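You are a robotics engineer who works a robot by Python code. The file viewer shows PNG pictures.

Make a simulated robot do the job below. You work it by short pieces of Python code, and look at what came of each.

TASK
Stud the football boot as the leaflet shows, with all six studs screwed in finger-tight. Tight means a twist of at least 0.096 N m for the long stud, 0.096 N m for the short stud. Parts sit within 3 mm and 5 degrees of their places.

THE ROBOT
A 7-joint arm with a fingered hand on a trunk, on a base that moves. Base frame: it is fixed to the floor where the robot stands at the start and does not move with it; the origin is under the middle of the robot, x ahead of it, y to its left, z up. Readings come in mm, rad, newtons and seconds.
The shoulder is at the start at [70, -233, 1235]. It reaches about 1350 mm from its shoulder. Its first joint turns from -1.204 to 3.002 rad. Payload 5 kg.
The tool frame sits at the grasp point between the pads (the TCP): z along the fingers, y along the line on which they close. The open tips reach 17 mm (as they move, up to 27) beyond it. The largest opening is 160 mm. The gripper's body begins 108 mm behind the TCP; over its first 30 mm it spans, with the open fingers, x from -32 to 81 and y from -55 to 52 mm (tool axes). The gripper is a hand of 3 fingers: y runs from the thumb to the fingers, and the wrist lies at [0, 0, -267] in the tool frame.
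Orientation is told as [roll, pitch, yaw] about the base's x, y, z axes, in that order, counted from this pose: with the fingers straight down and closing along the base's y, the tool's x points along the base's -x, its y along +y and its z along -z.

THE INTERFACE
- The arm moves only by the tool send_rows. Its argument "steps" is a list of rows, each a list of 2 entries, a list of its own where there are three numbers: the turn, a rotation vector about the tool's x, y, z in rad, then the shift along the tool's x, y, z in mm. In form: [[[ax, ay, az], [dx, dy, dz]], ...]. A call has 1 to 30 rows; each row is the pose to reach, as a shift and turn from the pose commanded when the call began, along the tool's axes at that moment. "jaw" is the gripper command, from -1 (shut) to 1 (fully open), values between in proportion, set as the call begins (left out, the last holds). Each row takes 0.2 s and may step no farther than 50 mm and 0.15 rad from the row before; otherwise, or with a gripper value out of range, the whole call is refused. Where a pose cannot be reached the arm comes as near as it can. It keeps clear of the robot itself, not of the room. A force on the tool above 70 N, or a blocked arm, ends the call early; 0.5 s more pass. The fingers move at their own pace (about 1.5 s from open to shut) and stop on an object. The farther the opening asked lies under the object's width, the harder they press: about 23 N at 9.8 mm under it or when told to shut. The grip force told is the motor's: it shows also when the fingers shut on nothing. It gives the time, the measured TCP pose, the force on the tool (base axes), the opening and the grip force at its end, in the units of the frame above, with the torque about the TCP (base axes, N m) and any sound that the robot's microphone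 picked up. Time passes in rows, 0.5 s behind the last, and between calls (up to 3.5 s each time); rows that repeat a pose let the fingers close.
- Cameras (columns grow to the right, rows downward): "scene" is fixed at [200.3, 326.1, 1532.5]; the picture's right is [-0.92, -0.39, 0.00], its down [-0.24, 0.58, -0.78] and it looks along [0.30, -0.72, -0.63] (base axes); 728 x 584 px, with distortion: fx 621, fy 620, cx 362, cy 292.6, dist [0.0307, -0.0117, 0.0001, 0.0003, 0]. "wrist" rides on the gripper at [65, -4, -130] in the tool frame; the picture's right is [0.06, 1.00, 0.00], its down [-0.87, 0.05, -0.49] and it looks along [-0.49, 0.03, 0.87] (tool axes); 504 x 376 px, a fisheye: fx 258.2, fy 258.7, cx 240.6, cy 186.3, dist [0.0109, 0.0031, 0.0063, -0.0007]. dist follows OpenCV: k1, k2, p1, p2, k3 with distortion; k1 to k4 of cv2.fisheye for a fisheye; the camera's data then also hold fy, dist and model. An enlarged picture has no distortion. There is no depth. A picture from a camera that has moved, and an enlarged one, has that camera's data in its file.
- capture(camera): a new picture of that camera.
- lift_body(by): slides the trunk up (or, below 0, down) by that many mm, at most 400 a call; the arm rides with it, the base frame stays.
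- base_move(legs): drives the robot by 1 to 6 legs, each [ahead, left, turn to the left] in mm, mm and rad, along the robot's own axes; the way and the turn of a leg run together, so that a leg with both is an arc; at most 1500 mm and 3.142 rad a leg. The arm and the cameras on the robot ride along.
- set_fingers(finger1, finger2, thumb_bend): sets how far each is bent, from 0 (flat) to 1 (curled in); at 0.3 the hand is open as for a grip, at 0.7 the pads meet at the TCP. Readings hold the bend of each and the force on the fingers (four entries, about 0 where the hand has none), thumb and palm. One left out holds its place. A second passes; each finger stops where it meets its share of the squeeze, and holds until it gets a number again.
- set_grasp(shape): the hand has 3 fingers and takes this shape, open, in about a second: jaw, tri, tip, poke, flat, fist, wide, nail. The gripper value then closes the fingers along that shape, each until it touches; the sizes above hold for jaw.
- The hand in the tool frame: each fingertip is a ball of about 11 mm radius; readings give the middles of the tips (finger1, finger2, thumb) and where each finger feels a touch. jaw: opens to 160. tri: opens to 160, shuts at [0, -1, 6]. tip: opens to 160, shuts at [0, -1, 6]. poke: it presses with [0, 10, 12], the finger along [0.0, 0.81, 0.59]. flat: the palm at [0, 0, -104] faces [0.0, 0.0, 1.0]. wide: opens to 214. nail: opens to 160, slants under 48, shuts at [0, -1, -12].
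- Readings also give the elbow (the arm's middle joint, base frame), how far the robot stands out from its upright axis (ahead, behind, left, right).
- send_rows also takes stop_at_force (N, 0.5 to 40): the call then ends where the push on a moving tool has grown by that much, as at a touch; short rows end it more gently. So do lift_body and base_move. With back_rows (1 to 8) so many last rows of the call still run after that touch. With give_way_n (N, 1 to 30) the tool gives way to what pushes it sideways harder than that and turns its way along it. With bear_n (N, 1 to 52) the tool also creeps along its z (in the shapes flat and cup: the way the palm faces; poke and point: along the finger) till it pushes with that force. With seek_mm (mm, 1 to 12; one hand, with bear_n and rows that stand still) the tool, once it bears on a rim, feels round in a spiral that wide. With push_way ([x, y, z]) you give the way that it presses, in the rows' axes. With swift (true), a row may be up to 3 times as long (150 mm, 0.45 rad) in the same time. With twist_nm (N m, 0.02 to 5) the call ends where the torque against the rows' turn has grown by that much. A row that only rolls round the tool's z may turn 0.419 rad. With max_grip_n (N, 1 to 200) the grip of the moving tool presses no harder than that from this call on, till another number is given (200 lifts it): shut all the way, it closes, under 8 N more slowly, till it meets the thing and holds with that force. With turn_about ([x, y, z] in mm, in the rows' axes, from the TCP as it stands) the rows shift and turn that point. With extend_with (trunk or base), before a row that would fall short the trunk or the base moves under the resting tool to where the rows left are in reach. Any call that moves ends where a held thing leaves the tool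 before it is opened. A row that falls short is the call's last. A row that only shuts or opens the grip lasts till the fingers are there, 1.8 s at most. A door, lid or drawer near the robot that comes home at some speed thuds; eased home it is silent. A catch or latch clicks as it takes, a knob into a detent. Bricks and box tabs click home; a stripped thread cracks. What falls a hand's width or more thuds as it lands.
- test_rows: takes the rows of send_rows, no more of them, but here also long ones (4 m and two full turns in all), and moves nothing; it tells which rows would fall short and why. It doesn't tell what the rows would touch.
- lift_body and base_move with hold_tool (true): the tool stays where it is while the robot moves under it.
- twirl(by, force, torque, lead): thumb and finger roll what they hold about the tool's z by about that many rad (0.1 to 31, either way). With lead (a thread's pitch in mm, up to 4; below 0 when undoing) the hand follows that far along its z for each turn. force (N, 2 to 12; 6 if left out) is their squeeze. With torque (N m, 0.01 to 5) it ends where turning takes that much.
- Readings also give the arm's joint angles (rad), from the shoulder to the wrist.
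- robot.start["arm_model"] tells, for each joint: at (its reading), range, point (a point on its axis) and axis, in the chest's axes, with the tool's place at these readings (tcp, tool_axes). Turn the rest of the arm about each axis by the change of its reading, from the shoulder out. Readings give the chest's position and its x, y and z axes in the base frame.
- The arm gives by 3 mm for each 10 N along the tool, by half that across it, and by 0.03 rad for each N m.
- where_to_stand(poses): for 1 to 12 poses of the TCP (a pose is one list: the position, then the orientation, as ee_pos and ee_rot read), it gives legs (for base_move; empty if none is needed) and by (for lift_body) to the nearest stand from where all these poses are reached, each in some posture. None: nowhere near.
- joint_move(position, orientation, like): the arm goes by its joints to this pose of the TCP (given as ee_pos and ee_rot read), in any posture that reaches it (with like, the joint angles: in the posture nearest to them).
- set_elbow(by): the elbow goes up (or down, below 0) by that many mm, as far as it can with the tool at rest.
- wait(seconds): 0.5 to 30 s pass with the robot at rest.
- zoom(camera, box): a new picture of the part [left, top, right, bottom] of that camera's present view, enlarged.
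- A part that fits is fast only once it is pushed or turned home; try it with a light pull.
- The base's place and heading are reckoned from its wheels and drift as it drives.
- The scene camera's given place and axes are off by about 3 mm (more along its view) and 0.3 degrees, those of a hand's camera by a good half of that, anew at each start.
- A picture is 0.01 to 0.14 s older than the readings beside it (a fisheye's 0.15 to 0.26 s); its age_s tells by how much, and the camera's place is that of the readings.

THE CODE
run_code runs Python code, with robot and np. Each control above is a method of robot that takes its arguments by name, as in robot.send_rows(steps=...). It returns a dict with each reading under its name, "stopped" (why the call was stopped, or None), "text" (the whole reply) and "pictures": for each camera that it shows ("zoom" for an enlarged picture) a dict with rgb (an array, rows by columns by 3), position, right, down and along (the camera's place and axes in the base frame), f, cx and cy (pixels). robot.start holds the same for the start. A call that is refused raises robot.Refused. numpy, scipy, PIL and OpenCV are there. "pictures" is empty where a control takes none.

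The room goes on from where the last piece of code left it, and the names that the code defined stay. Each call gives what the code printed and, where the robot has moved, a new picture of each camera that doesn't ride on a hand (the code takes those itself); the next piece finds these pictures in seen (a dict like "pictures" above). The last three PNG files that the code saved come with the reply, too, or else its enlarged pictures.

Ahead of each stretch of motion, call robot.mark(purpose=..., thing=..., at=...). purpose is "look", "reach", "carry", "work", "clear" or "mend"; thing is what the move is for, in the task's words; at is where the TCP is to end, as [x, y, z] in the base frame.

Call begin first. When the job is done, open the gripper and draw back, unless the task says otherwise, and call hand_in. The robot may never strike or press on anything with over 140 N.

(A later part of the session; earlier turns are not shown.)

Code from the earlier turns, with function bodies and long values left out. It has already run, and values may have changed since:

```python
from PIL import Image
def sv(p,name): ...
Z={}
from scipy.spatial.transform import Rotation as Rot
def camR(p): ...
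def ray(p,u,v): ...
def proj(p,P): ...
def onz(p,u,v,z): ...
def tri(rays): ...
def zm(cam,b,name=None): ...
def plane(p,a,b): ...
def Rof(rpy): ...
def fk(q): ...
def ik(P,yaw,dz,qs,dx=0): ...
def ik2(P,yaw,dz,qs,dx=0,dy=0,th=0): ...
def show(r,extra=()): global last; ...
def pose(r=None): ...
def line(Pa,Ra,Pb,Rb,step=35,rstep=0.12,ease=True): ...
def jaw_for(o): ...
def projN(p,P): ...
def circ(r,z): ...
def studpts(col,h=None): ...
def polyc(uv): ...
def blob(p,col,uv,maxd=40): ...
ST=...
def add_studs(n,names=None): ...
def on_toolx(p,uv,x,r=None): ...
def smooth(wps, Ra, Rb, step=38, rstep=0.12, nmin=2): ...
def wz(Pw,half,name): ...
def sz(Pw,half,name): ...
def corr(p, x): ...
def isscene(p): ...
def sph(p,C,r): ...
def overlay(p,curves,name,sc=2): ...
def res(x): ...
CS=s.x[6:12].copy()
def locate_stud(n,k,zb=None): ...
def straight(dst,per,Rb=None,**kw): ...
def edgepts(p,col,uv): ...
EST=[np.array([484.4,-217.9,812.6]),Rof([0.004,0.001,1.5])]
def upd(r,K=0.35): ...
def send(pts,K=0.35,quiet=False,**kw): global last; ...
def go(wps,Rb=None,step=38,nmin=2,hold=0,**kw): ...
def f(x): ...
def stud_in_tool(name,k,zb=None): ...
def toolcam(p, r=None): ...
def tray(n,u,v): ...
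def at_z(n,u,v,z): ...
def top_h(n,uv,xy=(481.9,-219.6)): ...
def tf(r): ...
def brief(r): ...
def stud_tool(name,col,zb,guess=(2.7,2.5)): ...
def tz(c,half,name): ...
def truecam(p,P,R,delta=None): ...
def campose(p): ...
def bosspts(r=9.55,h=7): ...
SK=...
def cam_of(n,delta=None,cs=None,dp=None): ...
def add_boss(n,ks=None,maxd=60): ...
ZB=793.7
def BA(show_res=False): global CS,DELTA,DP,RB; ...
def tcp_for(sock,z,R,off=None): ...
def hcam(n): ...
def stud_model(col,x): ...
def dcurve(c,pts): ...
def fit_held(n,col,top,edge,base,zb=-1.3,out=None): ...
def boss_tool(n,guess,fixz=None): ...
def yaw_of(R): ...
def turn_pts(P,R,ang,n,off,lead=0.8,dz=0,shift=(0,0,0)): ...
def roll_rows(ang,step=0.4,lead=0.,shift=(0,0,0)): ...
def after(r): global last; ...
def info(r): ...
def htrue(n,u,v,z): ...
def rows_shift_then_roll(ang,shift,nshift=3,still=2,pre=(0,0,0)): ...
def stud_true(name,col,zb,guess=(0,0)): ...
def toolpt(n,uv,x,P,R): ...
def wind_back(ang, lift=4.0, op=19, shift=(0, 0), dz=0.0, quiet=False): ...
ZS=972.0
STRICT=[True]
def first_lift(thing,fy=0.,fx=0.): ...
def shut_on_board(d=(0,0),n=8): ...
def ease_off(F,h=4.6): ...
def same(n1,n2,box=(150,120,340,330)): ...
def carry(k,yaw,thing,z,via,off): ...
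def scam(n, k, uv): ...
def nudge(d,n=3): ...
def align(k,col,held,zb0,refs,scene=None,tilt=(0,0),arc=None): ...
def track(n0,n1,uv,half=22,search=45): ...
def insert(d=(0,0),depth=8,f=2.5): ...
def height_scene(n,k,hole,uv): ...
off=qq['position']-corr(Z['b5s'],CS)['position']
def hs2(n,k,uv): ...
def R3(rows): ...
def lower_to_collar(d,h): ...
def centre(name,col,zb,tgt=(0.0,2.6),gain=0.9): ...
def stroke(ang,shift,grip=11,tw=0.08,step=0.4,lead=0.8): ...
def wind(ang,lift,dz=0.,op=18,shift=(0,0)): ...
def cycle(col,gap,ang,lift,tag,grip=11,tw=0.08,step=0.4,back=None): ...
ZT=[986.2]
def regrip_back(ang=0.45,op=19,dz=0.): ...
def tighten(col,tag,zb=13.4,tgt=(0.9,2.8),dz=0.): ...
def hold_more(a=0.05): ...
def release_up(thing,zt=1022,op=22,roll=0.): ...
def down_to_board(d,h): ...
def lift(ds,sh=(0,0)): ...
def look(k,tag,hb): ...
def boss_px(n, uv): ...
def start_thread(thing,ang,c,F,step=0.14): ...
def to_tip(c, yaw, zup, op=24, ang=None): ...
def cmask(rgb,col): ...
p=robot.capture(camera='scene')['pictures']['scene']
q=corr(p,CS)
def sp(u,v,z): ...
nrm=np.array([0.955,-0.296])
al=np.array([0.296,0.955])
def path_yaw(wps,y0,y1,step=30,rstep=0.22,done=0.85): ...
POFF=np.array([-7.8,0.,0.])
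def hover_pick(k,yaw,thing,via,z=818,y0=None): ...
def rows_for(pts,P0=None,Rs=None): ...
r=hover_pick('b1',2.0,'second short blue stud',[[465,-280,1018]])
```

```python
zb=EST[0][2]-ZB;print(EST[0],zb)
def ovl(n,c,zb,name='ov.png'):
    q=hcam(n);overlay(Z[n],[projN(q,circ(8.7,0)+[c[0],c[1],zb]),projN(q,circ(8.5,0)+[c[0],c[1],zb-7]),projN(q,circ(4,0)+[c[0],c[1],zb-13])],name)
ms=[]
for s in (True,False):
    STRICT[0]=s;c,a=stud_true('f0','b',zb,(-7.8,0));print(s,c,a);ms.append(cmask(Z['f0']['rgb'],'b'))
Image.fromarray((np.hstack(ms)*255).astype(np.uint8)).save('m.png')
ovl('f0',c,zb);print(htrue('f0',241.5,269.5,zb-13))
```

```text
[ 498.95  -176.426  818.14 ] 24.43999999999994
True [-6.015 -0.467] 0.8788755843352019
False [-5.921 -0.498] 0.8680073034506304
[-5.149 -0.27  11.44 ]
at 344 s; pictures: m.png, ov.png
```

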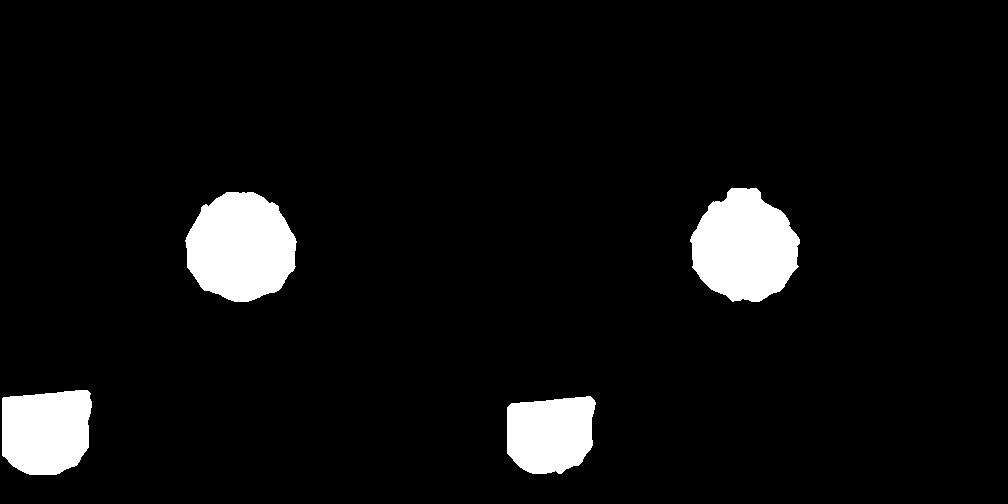

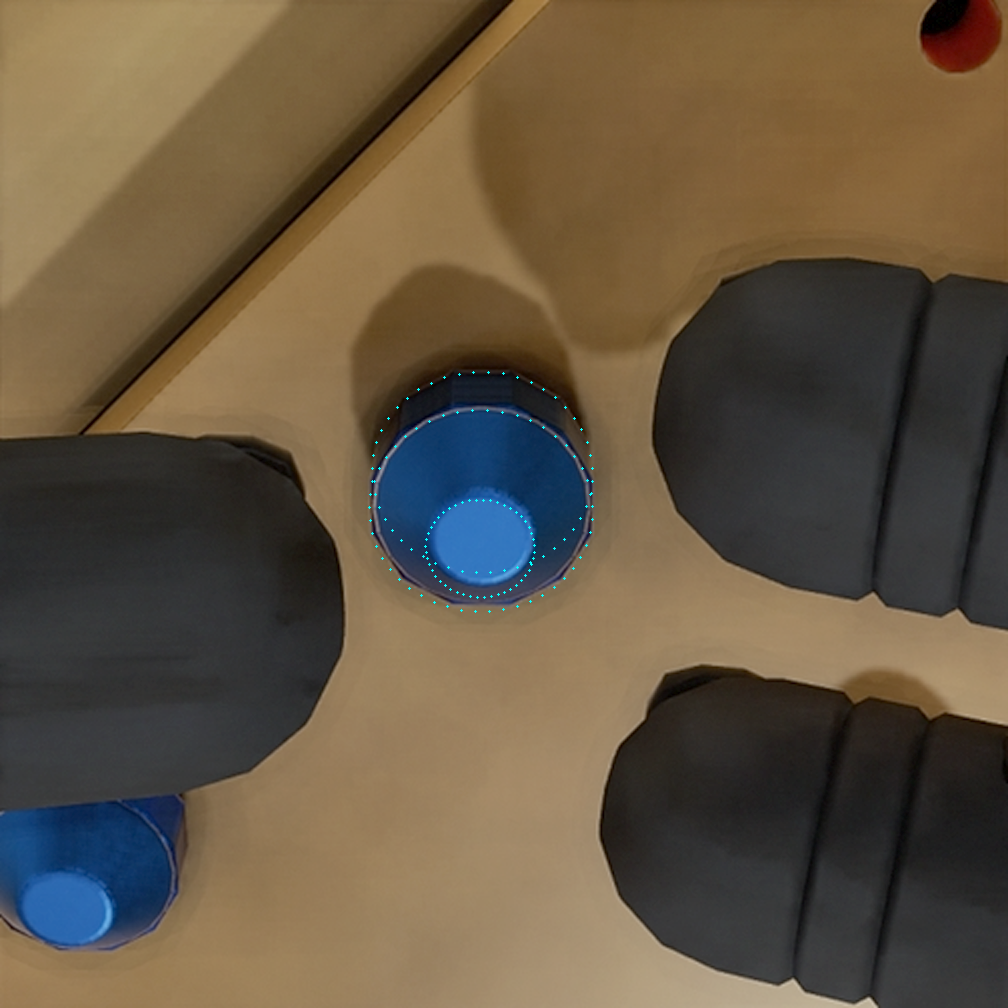

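```python
STRICT[0]=True
r=down_to_board((1.6,-0.5),25.6)
tz([-5,0,-12],50,'f1');print(stud_true('f1','b',-1.3,(-7.7,0)))
```

```text
347.2 stopped in row 13: the force on the tool changed by as much as was asked; the commanded pose now lies on the row's line, as far along as the tool got pos [498.5, -177.9, 792.8] Ftool [-0.46  0.78 -1.9 ] open 18.4 grip 0.0 [0.3, 0.4, 0.0, 0.1, 0.9, 0.1] 
  tips [[15.5, 19.6, -12.0], [-15.0, 20.1, -12.5], [0.0, -21.0, -13.4]] touch [[14.5, 19.2, -1.4], [-14.4, 18.8, -1.2], [0.4, -20.6, -1.1]]
  rot [0.002, 0.001, 2.0] tq [0.0, 0.02, 0.0] q [-0.761, 2.379, 0.599, 2.164, -0.991, 0.276, -0.796] []
(array([-7.376, -1.108]), np.float64(0.9310227732256411))
at 347 s; pictures: scene, f1.png
```

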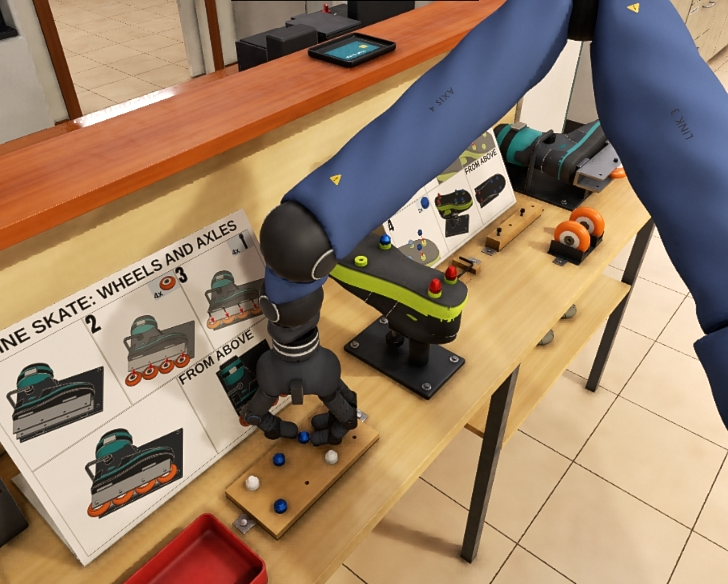

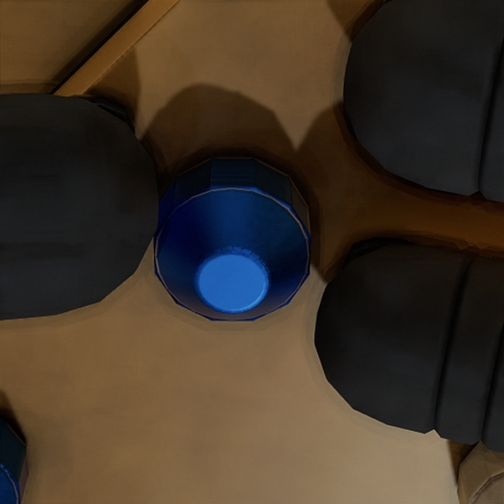

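```python
def pinch(d):
    rows=[[[0.,0.,0.],[float(d[0]),float(d[1]),0.]]]*5
    r=robot.send_rows(steps=rows,jaw=jaw_for(2),max_grip_n=10,bear_n=2.5);after(r);info(r);return r
r=pinch((0.35,-1.1))
tz([-5,0,-12],50,'f2')
```

```text
348.7 None pos [500.0, -177.1, 792.0] Ftool [ 0.01  0.2  -1.8 ] open 6.5 grip 10.1 [0.0, 7.1, 0.0, 0.1, 5.9, 0.1] 
  tips [[15.0, 6.0, -14.2], [-15.3, 15.6, -12.0], [0.1, -15.9, -13.3]] touch [None, [-11.6, 10.6, -5.5], [-6.1, -8.4, -3.7]]
  rot [0.004, 0.0, 2.0] tq [0.03, 0.01, -0.02] q [-0.763, 2.381, 0.599, 2.161, -0.99, 0.278, -0.798] []
at 349 s; pictures: scene, f2.png
```

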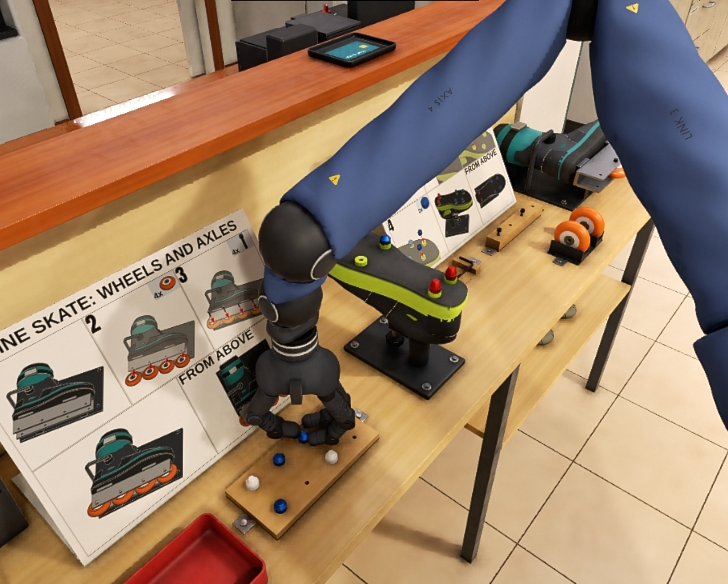

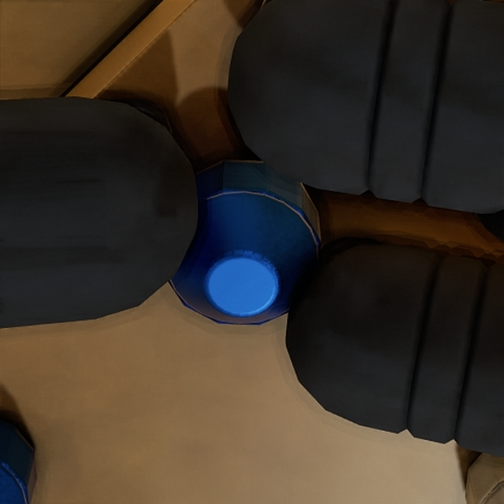

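```python
robot.mark(purpose='carry',thing='second short blue stud to the left ball socket',at=[501.,-394.,978.])
r=lift([1,2,3,4,5.2])
tz([-5,0,-12],50,'f3');print(track('f2','f3',(242,286)))
```

```text
350.2 None pos [500.1, -177.6, 797.2] Ftool [ 0.25  0.04 -0.26] open 4.8 grip 10.4 [0.1, 6.9, 0.1, 0.1, 6.7, 0.0] 
  tips [[15.2, 4.3, -14.1], [-15.0, 17.1, -10.9], [0.0, -16.0, -13.9]] touch [None, [-9.5, 8.9, -4.8], [-6.7, -8.3, -4.6]]
  rot [0.004, 0.001, 2.0] tq [0.01, 0.01, 0.0] q [-0.757, 2.382, 0.6, 2.161, -0.993, 0.283, -0.798] []
((np.int64(248), np.int64(283)), 0.8820061683654785)
at 350 s; pictures: scene, f3.png
```

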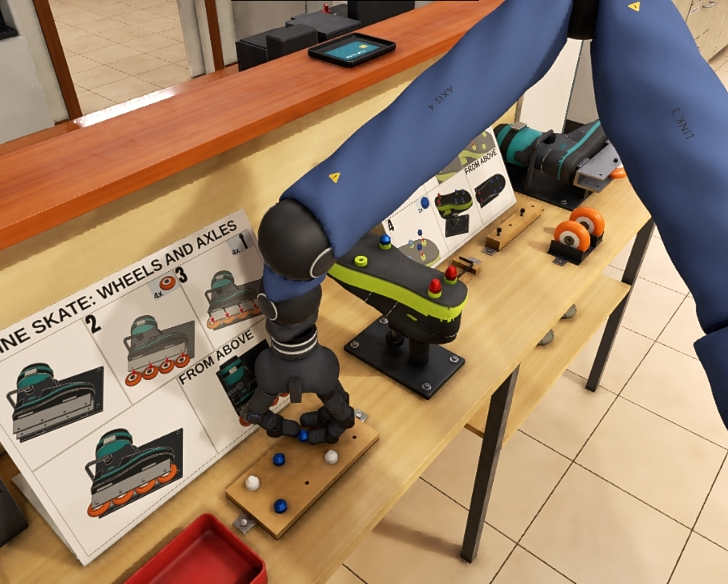

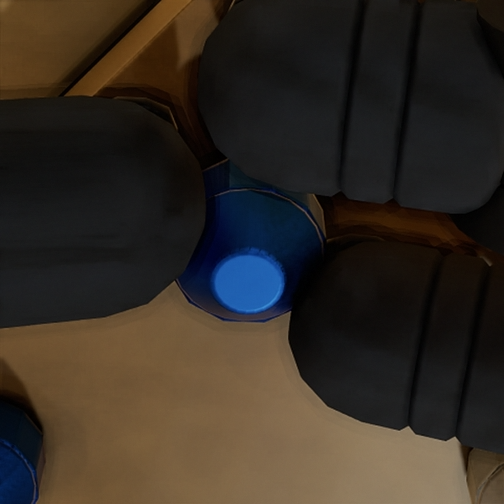

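```python
r=lift([1,2.2,4,6.5,9])
tz([-5,0,-12],50,'f4');uv,s=track('f3','f4',(248,283));print(uv,s)
hb=htrue('f4',uv[0],uv[1],-13.7);print(hb)
assert s>0.8 and np.hypot(uv[0]-248,uv[1]-283)<9
r=carry('bL',2.05,'second short blue stud to the left ball socket',985,[EST[0]+[0,0,110],[470,-290,1028]],[hb[0],hb[1],0])
look('bL','f5',hb)
```

```text
351.7 None pos [500.0, -176.6, 805.3] Ftool [ 0.42 -0.14 -0.29] open 4.8 grip 9.9 [0.0, 6.8, 0.0, 0.0, 6.8, 0.0] 
  tips [[15.2, 4.3, -14.1], [-15.0, 17.1, -10.9], [0.0, -16.0, -13.9]] touch [None, [-9.7, 9.1, -4.8], [-5.5, -8.0, -3.4]]
  rot [0.004, 0.001, 2.0] tq [-0.01, 0.01, 0.04] q [-0.74, 2.382, 0.6, 2.161, -1.0, 0.298, -0.799] []
(np.int64(248), np.int64(283)) 0.9296916723251343
[ -7.057   0.99  -13.7  ]
354.8 None pos [502.4, -397.1, 985.8] Ftool [-0.53  0.17  1.  ] open 3.5 grip 10.1 [0.1, 7.7, 0.0, 0.0, 7.7, 0.0] 
  tips [[14.8, 4.4, -13.8], [-15.0, 17.1, -10.9], [0.0, -16.0, -13.9]] touch [None, [-10.2, 9.8, -3.8], [-5.8, -7.8, -3.9]]
  rot [-0.001, -0.008, 2.045] tq [0.02, -0.01, -0.04] q [-0.283, 2.302, 0.248, 1.911, -1.189, 0.611, -1.381] []
at 355 s; pictures: scene, f5.png, f5z.png, f5s.png
```

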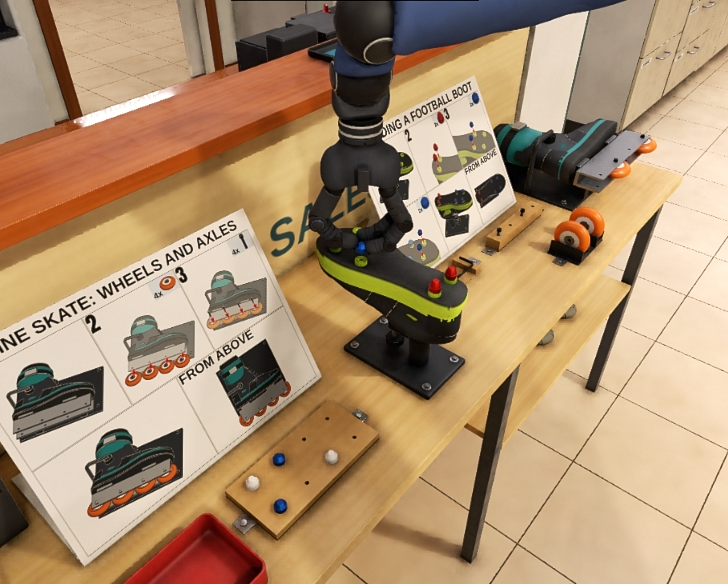

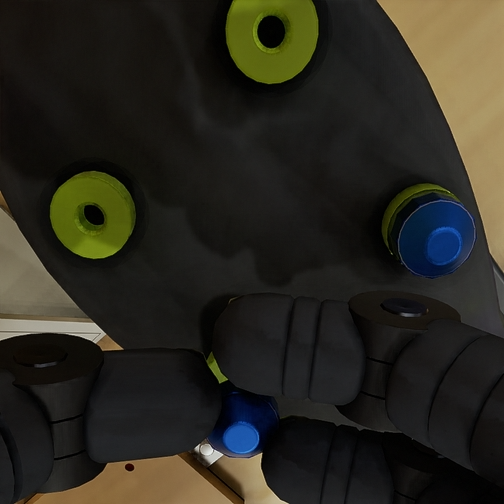

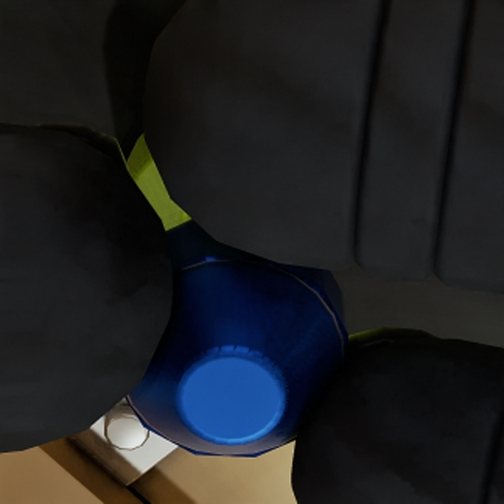

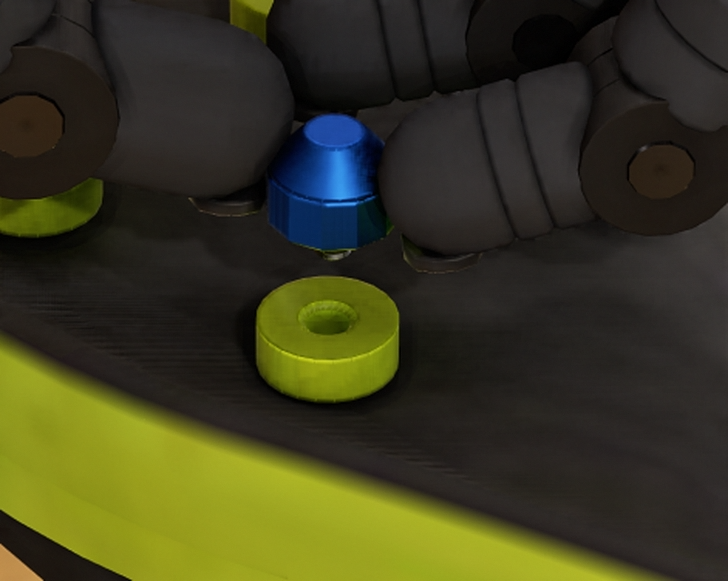

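```python
uv=boss_px('f5',(92,215));print(uv)
TOP=lambda k:np.array(SK[k])+[0,0,13.]
d,t=align('bL','b',('f5z',231,398),-0.3,[('f5',SK['tL'],uv),('f5',TOP('bR'),np.array([444,244.])),('f5',SK['tR'],np.array([272,34.]))],('f5s',(328,316),(333.5,131)),(0,0.2))
d,t=align('bL','b',('f5z',231,398),-0.3,[('f5',SK['tL'],uv)],('f5s',(328,316),(333.5,131)),(0,0.2))
```

```text
[ 90.02 218.67]
hand [ 503.7 -397.8  991.1] zb 4.0 top [-9.8  1.1 -9. ] res [ 0.6 -1.3  3.9  3.5 -2.6  1.   2.   1.9 -0.5 -2.6 -0.6 -0.6]
socket - tip (tool) [-2.09 -0.88  8.88]
hand [ 503.3 -396.6  988.2] zb 1.4 top [ -8.2   1.  -11.6] res [ 0.5 -0.8  2.   1.4 -3.6 -0.3 -2.1 -0.1]
socket - tip (tool) [-2.44 -0.52  8.51]
at 355 s; pictures: none, as the robot has not moved
```

```python
r=nudge([-1.8,-0.9,5.5]);look('bL','f6',hb)
```

```text
355.7 None pos [502.1, -394.0, 979.9] Ftool [ 0.41 -0.13  0.7 ] open 3.5 grip 9.7 [0.1, 7.7, 0.1, 0.1, 7.7, 0.0] 
  tips [[14.8, 4.4, -13.8], [-15.0, 17.1, -10.9], [0.0, -16.0, -13.9]] touch [None, [-9.8, 9.8, -4.2], [-5.7, -8.1, -4.1]]
at 356 s; pictures: scene, f6.png, f6z.png, f6s.png
```

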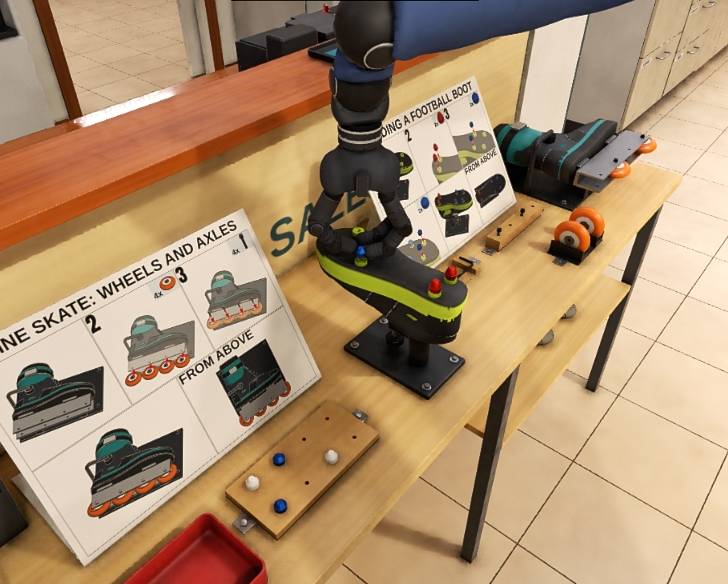

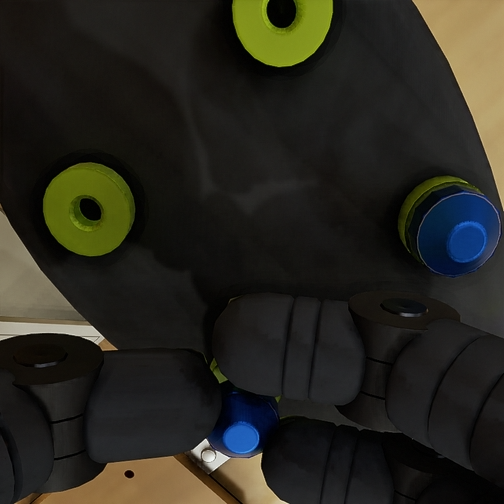

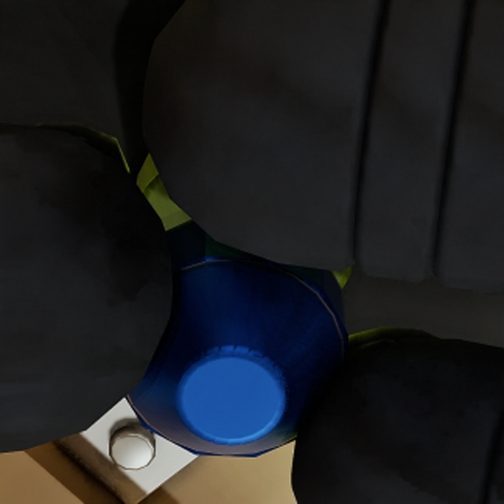

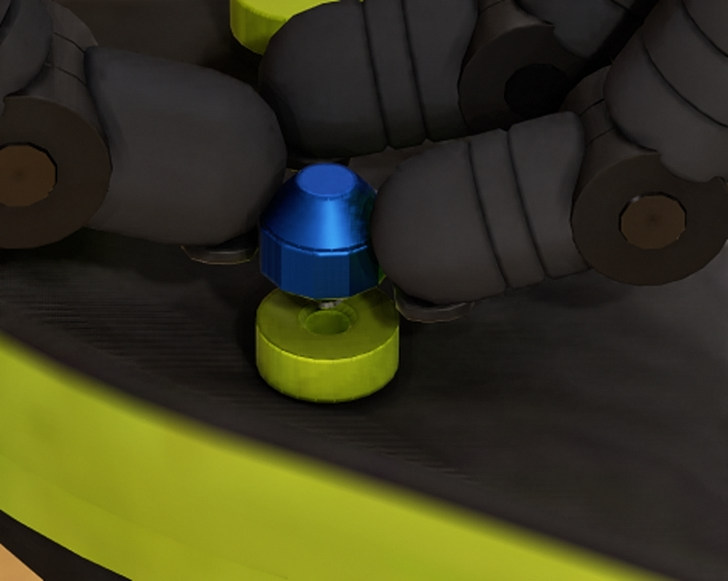

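```python
uv=boss_px('f6',(89,208));print(uv)
d,t=align('bL','b',('f6z',231,398),-0.3,[('f6',SK['tL'],uv),('f6',TOP('bR'),np.array([466,241.5])),('f6',SK['tR'],np.array([282,15.]))],('f6s',(328,316),(326,181)),(0,0.2))
d,t=align('bL','b',('f6z',231,398),-0.3,[('f6',SK['tL'],uv)],('f6s',(328,316),(326,181)),(0,0.2))
print(hs2('f6s','bL',(326,181)))
# the boss's outline seen past the fingers, compared with the last good insertion
for n,pts,hp in (('e3z',[(137,175),(150,156),(166,141)],(224,404)),('f6z',[(137,179),(143,166),(150,153)],(231,398))):
    print(n,[htrue(n,u,v,16).round(1)[:2] for u,v in pts],htrue(n,*hp,-13).round(1))
```

```text
[ 86.156 213.039]
hand [ 503.5 -394.8  984. ] zb 3.1 top [-9.2  1.1 -9.9] res [ 0.6 -0.8  2.8  2.9 -1.8  1.3  0.7  1.2 -0.8 -2.3 -1.2 -0.4]
socket - tip (tool) [0.14 0.41 2.58]
hand [ 503.1 -393.9  982.1] zb 1.3 top [ -8.1   1.  -11.7] res [ 0.4 -0.4  1.5  1.4 -2.8 -0.2 -1.7 -0.1]
socket - tip (tool) [0.06 0.55 2.43]
(np.float64(21.84), 0.36)
e3z [array([-4.6, -8.1]), array([-2.8, -7.1]), array([-1.4, -5.8])] [ -8.1  -0.3 -13. ]
f6z [array([-4.6, -7.1]), array([-3.4, -6.7]), array([-2.2, -6.1])] [ -7.3   1.  -13. ]
at 356 s; pictures: none, as the robot has not moved
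```

```python
r=insert((0.1,0.0),depth=8)
look('bL','f7',hb)
```

```text
357.7 stopped in row 7: the force on the tool changed by as much as was asked; the commanded pose now lies on the row's line, as far along as the tool got pos [503.0, -393.0, 976.2] Ftool [-1.89  1.05  0.11] open 3.5 grip 9.6 [0.0, 8.3, 0.0, 0.0, 7.3, 0.1] 
  tips [[14.8, 4.4, -13.8], [-15.4, 16.2, -11.7], [0.1, -14.8, -12.5]] touch [None, [-8.6, 9.2, -1.0], [-4.8, -7.1, -3.3]]
  rot [-0.003, -0.005, 2.047] tq [-0.03, 0.01, 0.04] q [-0.291, 2.297, 0.251, 1.925, -1.178, 0.593, -1.363] []
at 358 s; pictures: scene, f7.png, f7z.png, f7s.png
```

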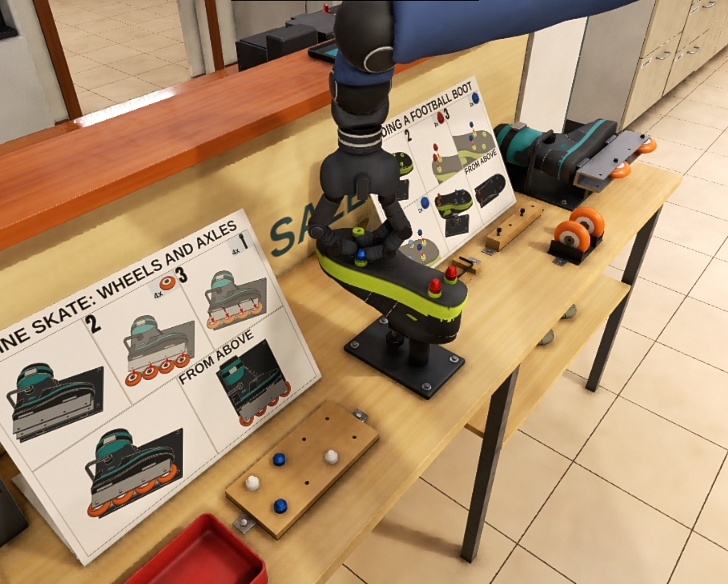

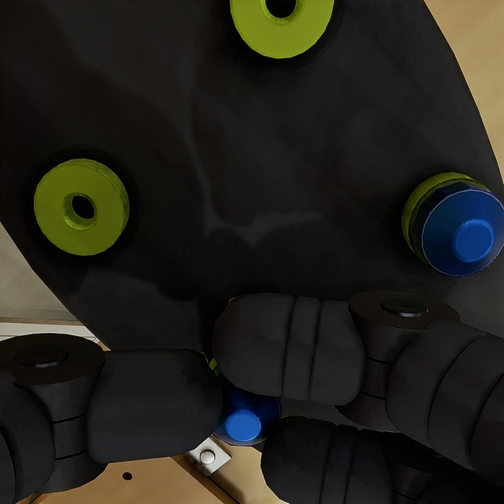

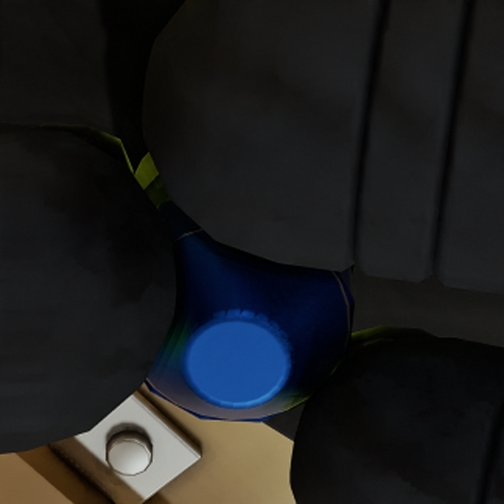

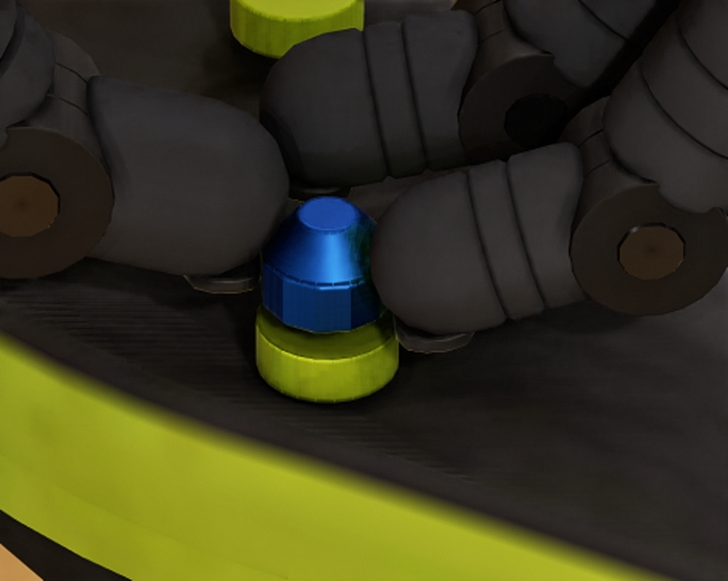

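```python
print(hs2('f7s','bL',(324.5,214)),htrue('f7z',238,363,-11.5))
r=start_thread('short blue stud, left ball socket',0.7,(-6.3,1.4),np.array([-0.5,1.0,0]))
look('bL','f8',hb)
```

```text
(np.float64(16.61), 0.55) [ -5.287   1.348 -11.5  ]
359.5 None pos [498.5, -394.6, 976.3] Ftool [-0.59 -2.55 -2.79] open 3.0 grip 9.9 [0.0, 7.1, 0.0, 0.0, 10.2, 0.1] 
  tips [[14.8, 4.4, -13.8], [-15.4, 16.2, -11.7], [0.1, -14.8, -12.5]] touch [None, [-9.5, 9.8, -0.7], [-3.9, -8.3, -2.7]]
  rot [-0.003, -0.007, 1.35] tq [0.03, -0.01, 0.01] q [-0.297, 2.251, 0.298, 1.93, -1.237, 0.567, -0.681] []
at 359 s; pictures: scene, f8.png, f8z.png, f8s.png
```

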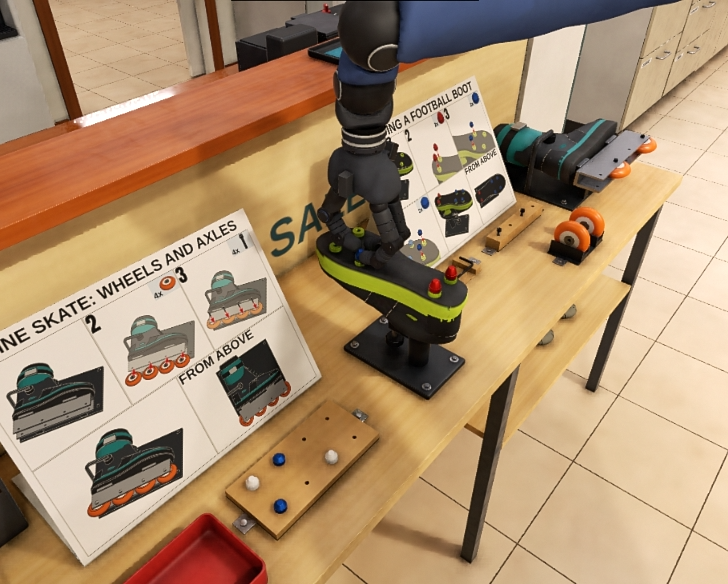

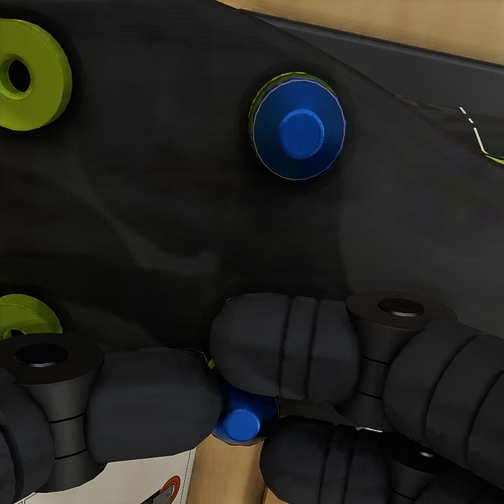

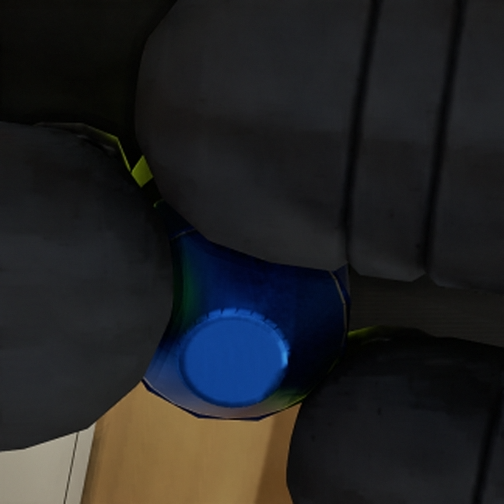

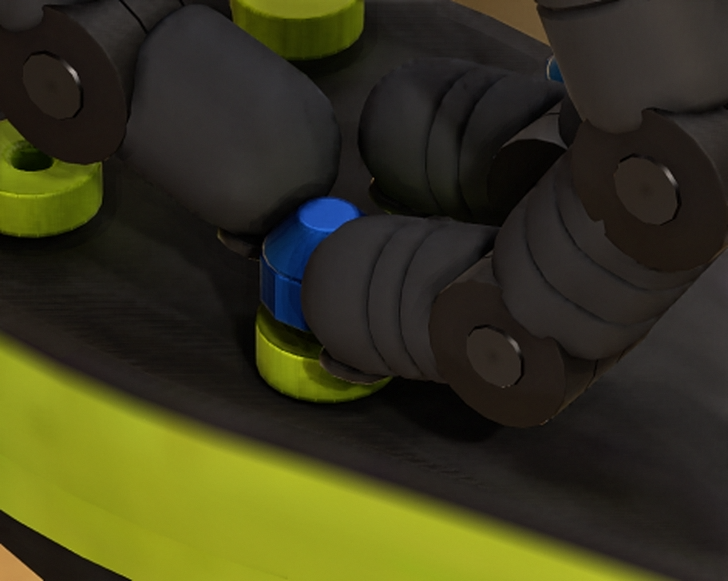

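```python
robot.mark(purpose='reach',thing='short blue stud, left ball socket (fingertip grip for screwing)',at=[499.,-387.,986.5])
r=to_tip((-6.0,0.6),3.2,1017);info(r)
STRICT[0]=False
tz([4,2,25],60,'f9');sz(np.array(SK['bL'])+[0,0,10],25,'f9s')
c,a=stud_true('f9','b',EST[0][2]-ZS-3.0,(0,2.6));print(c,a)
```

```text
363.4 None pos [498.7, -385.8, 1016.8] Ftool [-0.23  0.49  0.6 ] open 24.5 grip 0.1 [0.0, 0.0, 0.0, 0.0, 0.2, 0.0] 
  tips [[15.7, 21.5, -12.4], [-14.3, 23.2, -12.0], [0.1, -23.7, -13.2]] touch None
  rot [-0.007, 0.0, -3.083] tq [-0.03, 0.03, -0.02] q [-0.227, 2.384, 0.187, 1.918, -1.124, 0.684, -2.51] []
364.3 None pos [498.2, -386.8, 1017.5] Ftool [0. 0. 0.] open 152.1 grip 0.0 [0.1, 0.0, 0.1, 0.0, 0.1, 0.0] 
  tips [[14.6, 89.3, 7.1], [-13.8, 87.7, 6.9], [-0.8, -88.0, 5.7]] touch None
  rot [-0.007, 0.0, -3.083] tq [-0.02, 0.0, 0.03] q [-0.225, 2.384, 0.185, 1.918, -1.126, 0.686, -2.512] []
[0.102 2.271] 0.9877176917791198
at 364 s; pictures: scene, f9.png, f9s.png
```

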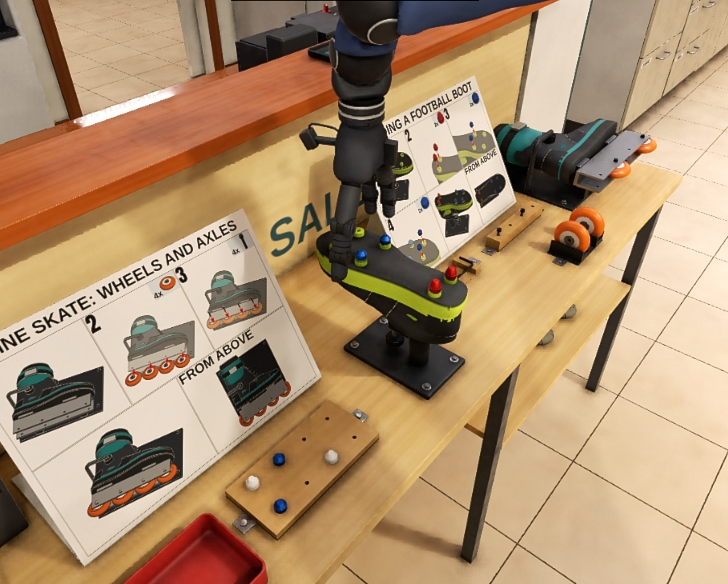

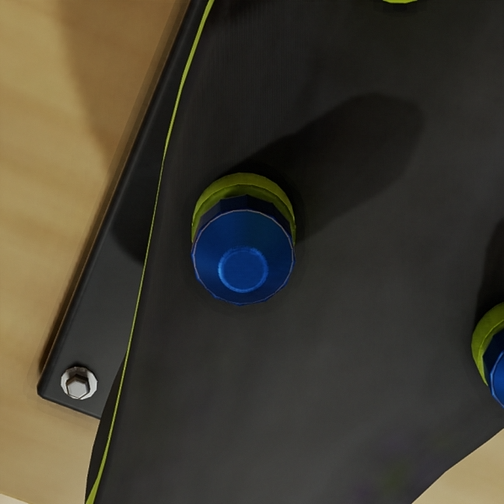

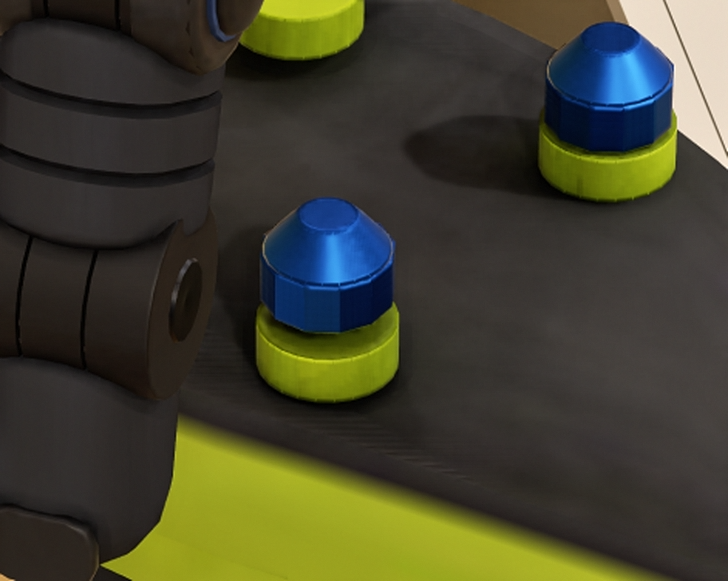

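```python
def lower_to_collar(d,h):
    rows=[[[0,0,0],[d[0]*min(1,(i+1)/3),d[1]*min(1,(i+1)/3),h*s]] for i,s in enumerate((0.01,0.03,0.07,0.15,0.32,0.56,0.79,0.94,1.))]
    r=robot.send_rows(steps=R3(rows),jaw=jaw_for(18));after(r);info(r);return r
r=lower_to_collar(c-[0,2.6],EST[0][2]-986.8)
ZT[0]=986.3
sh=centre('f10','b',EST[0][2]-ZS-3.2);print(sh)
assert max(r['finger forces'])<0.5
robot.mark(purpose='work',thing='screw in the short blue stud, left ball socket',at=[499.,-387.,986.])
sh[2]=np.clip(EST[0][2]-986.8,-1,1)
r=stroke(5.2,sh)
sz(np.array(SK['bL'])+[0,0,10],25,'f11s')
```

```text
369.4 None pos [498.0, -386.3, 985.2] Ftool [0.56 0.64 1.  ] open 17.9 grip 0.0 [0.1, 0.0, 0.1, 0.0, 0.0, 0.0] 
  tips [[15.0, 18.6, 5.9], [-14.7, 18.9, 6.1], [-0.2, -20.4, 4.4]] touch None
  rot [-0.007, 0.0, -3.083] tq [0.0, 0.02, -0.02] q [-0.255, 2.353, 0.188, 1.943, -1.108, 0.634, -2.489] []
  stud in tool [2.13 2.07] 0.91
[ 1.916 -0.476  0.   ]
373.4 None pos [495.6, -386.0, 985.5] Ftool [ 1.25 -3.01  0.22] open 5.7 grip 11.0 [6.8, 7.8, 0.0, 0.0, 10.0, 0.1] 
  tips [[15.4, 7.9, 5.8], [-16.3, 11.9, 5.8], [0.3, -16.3, 4.4]] touch [[7.3, 5.0, 5.5], [-8.9, 6.8, 6.1], [-1.3, -6.1, 3.4]]
  rot [-0.002, 0.01, -2.005] tq [-0.02, 0.01, 0.02] q [-0.3, 2.246, 0.335, 1.93, -1.272, 0.581, 2.676] []
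at 373 s; pictures: scene, f10.png, f11s.png
```

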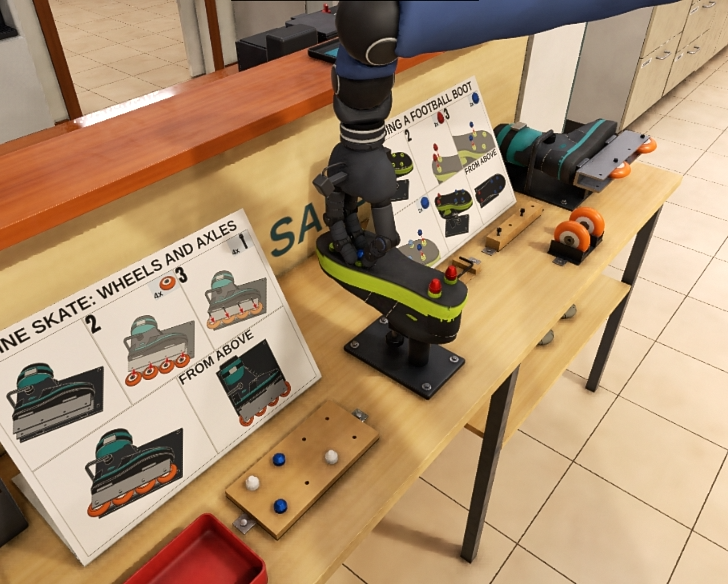

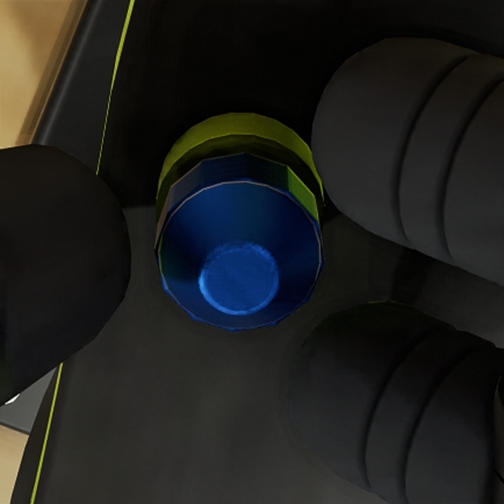

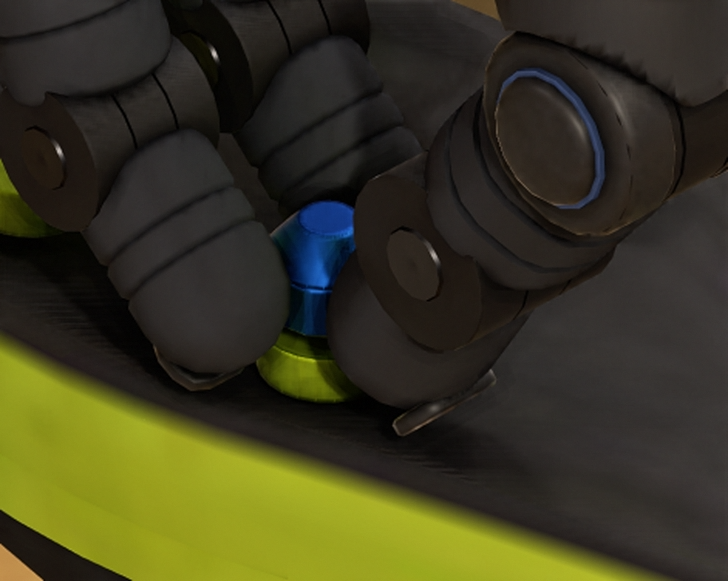

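```python
for i,g in enumerate((2.7,2.0,1.4)):
    r=cycle('b',g,5.2,3,'f12_%d'%i)
    if r['stopped']: break
sz(np.array(SK['bL'])+[0,0,10],25,'f12s')
```

```text
378.2 back None [500.3, -386.1, 988.1] [-0.006, 0.0, -3.077] [0.0, 0.1, 0.0, 0.0, 0.1, 0.0] [-0.227, 2.519, 0.003, 1.958, -0.84, 0.705, -2.416]
  stud in tool [-1.1   1.75] 0.89
382.1 None pos [495.7, -387.4, 986.9] Ftool [-3.89 -3.37 -0.28] open 4.4 grip 11.2 [5.9, 8.5, 0.1, 0.1, 10.9, 0.0] 
  tips [[15.2, 10.1, 5.2], [-14.9, 10.9, 7.1], [0.0, -15.1, 4.7]] touch [[8.2, 6.9, 4.8], [-8.4, 6.5, 5.7], [0.7, -5.9, 4.9]]
  rot [-0.001, -0.003, -2.007] tq [0.01, 0.03, 0.02] q [-0.316, 2.232, 0.367, 1.929, -1.306, 0.565, 2.672] []
387.9 back None [498.6, -385.1, 987.4] [-0.002, 0.001, -3.081] [0.0, 0.1, 0.0, 0.0, 0.1, 0.0] [-0.227, 2.52, 0.003, 1.962, -0.84, 0.698, -2.41]
  stud in tool [-1.07  2.27] 0.91
391.7 None pos [495.0, -387.0, 986.3] Ftool [-0.1  -3.36 -1.09] open 3.9 grip 11.6 [9.1, 6.0, 0.0, 0.0, 11.3, 0.0] 
  tips [[14.8, 9.9, 5.7], [-14.6, 12.0, 5.0], [-0.3, -14.1, 4.9]] touch [[7.9, 7.0, 5.7], [-8.2, 8.4, 5.1], [-0.8, -4.3, 4.6]]
  rot [-0.003, 0.0, -1.998] tq [0.01, 0.01, 0.02] q [-0.309, 2.234, 0.358, 1.93, -1.299, 0.571, 2.663] []
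396.4 back None [497.7, -384.8, 984.9] [-0.006, 0.002, -3.079] [0.0, 0.1, 0.1, 0.0, 0.1, 0.0] [-0.225, 2.52, -0.002, 1.967, -0.833, 0.698, -2.41]
  stud in tool [0.56 3.43] 0.94
400.8 None pos [494.7, -387.7, 986.6] Ftool [-1.66 -3.31 -0.21] open 3.7 grip 11.0 [7.0, 6.6, 0.0, 0.0, 11.2, 0.0] 
  tips [[14.9, 10.0, 5.6], [-15.1, 8.7, 5.4], [0.6, -14.7, 5.5]] touch [[7.9, 7.8, 7.0], [-8.2, 5.2, 5.8], [0.3, -6.0, 4.4]]
  rot [0.003, 0.0, -2.01] tq [0.01, -0.02, -0.03] q [-0.307, 2.236, 0.353, 1.932, -1.292, 0.565, 2.677] []
at 401 s; pictures: scene, f12_1.png, f12_2.png, f12s.png
```

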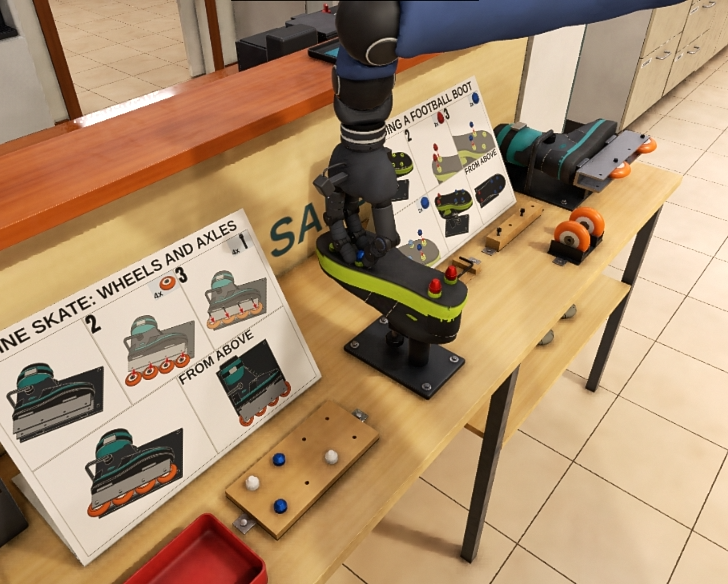

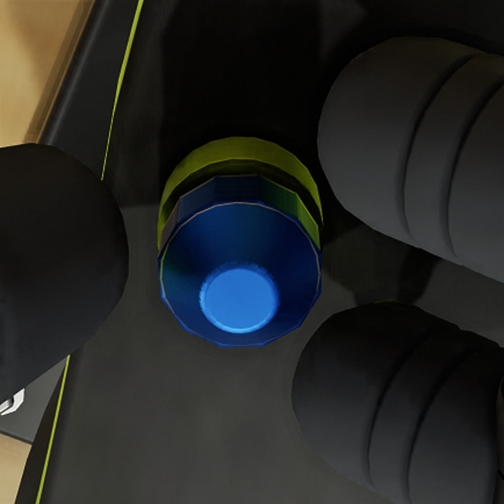

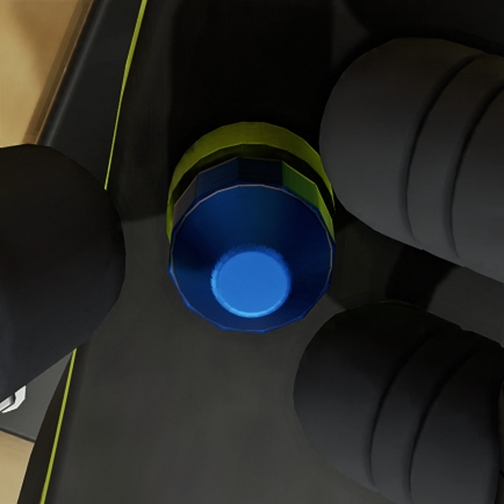

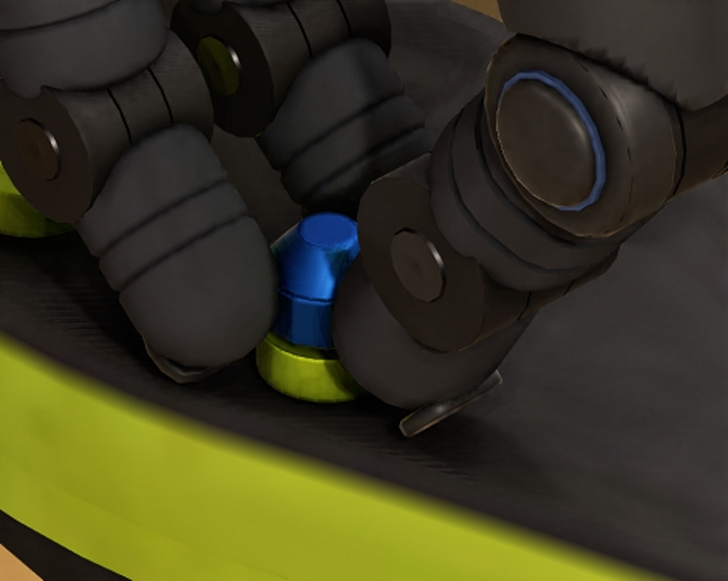

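```python
def creep(n=26,step=0.05,sh=(0,0,0),tw=0.125,grip=16):
    sh=np.array(sh,float)
    rows=[[[0,0,step*(i+1)],sh*min(1,(i+1)/2)] for i in range(n)]
    r=robot.send_rows(steps=R3(rows),jaw=-1,max_grip_n=grip,twist_nm=tw,turn_about=[0.5,2.8,0]);after(r);info(r);return r
r=wind(5.25,3,dz=0.0)
sh=centre('f13','b',985.8-ZS-0.7,tgt=(0.5,2.7));sh[2]=np.clip(EST[0][2]-985.8,-0.8,0.8)
r=stroke(4.1,sh,grip=11,tw=0.07)
sz(np.array(SK['bL'])+[0,0,10],25,'f13s');tz([4,2,0],45,'f13b')
```

```text
406.1 back None [497.5, -382.6, 985.9] [-0.006, -0.001, -3.035] [0.0, 0.0, 0.0, 0.0, 0.0, 0.0] [-0.223, 2.519, 0.003, 1.963, -0.841, 0.703, -2.459]
  stud in tool [0.72 3.11] 0.92
410.0 None pos [495.9, -389.8, 985.0] Ftool [-0.79 -5.69  0.38] open 5.8 grip 11.0 [6.2, 4.7, 0.0, 0.0, 11.8, 0.0] 
  tips [[14.7, 11.8, 6.1], [-14.7, 10.0, 4.8], [0.1, -15.9, 5.2]] touch [[8.9, 7.5, 6.5], [-8.8, 5.8, 4.7], [0.9, -5.4, 5.1]]
  rot [0.003, 0.004, -0.861] tq [-0.01, 0.01, -0.01] q [-0.304, 2.239, 0.34, 1.925, -1.285, 0.574, 1.52] []
at 410 s; pictures: scene, f13.png, f13s.png, f13b.png
```

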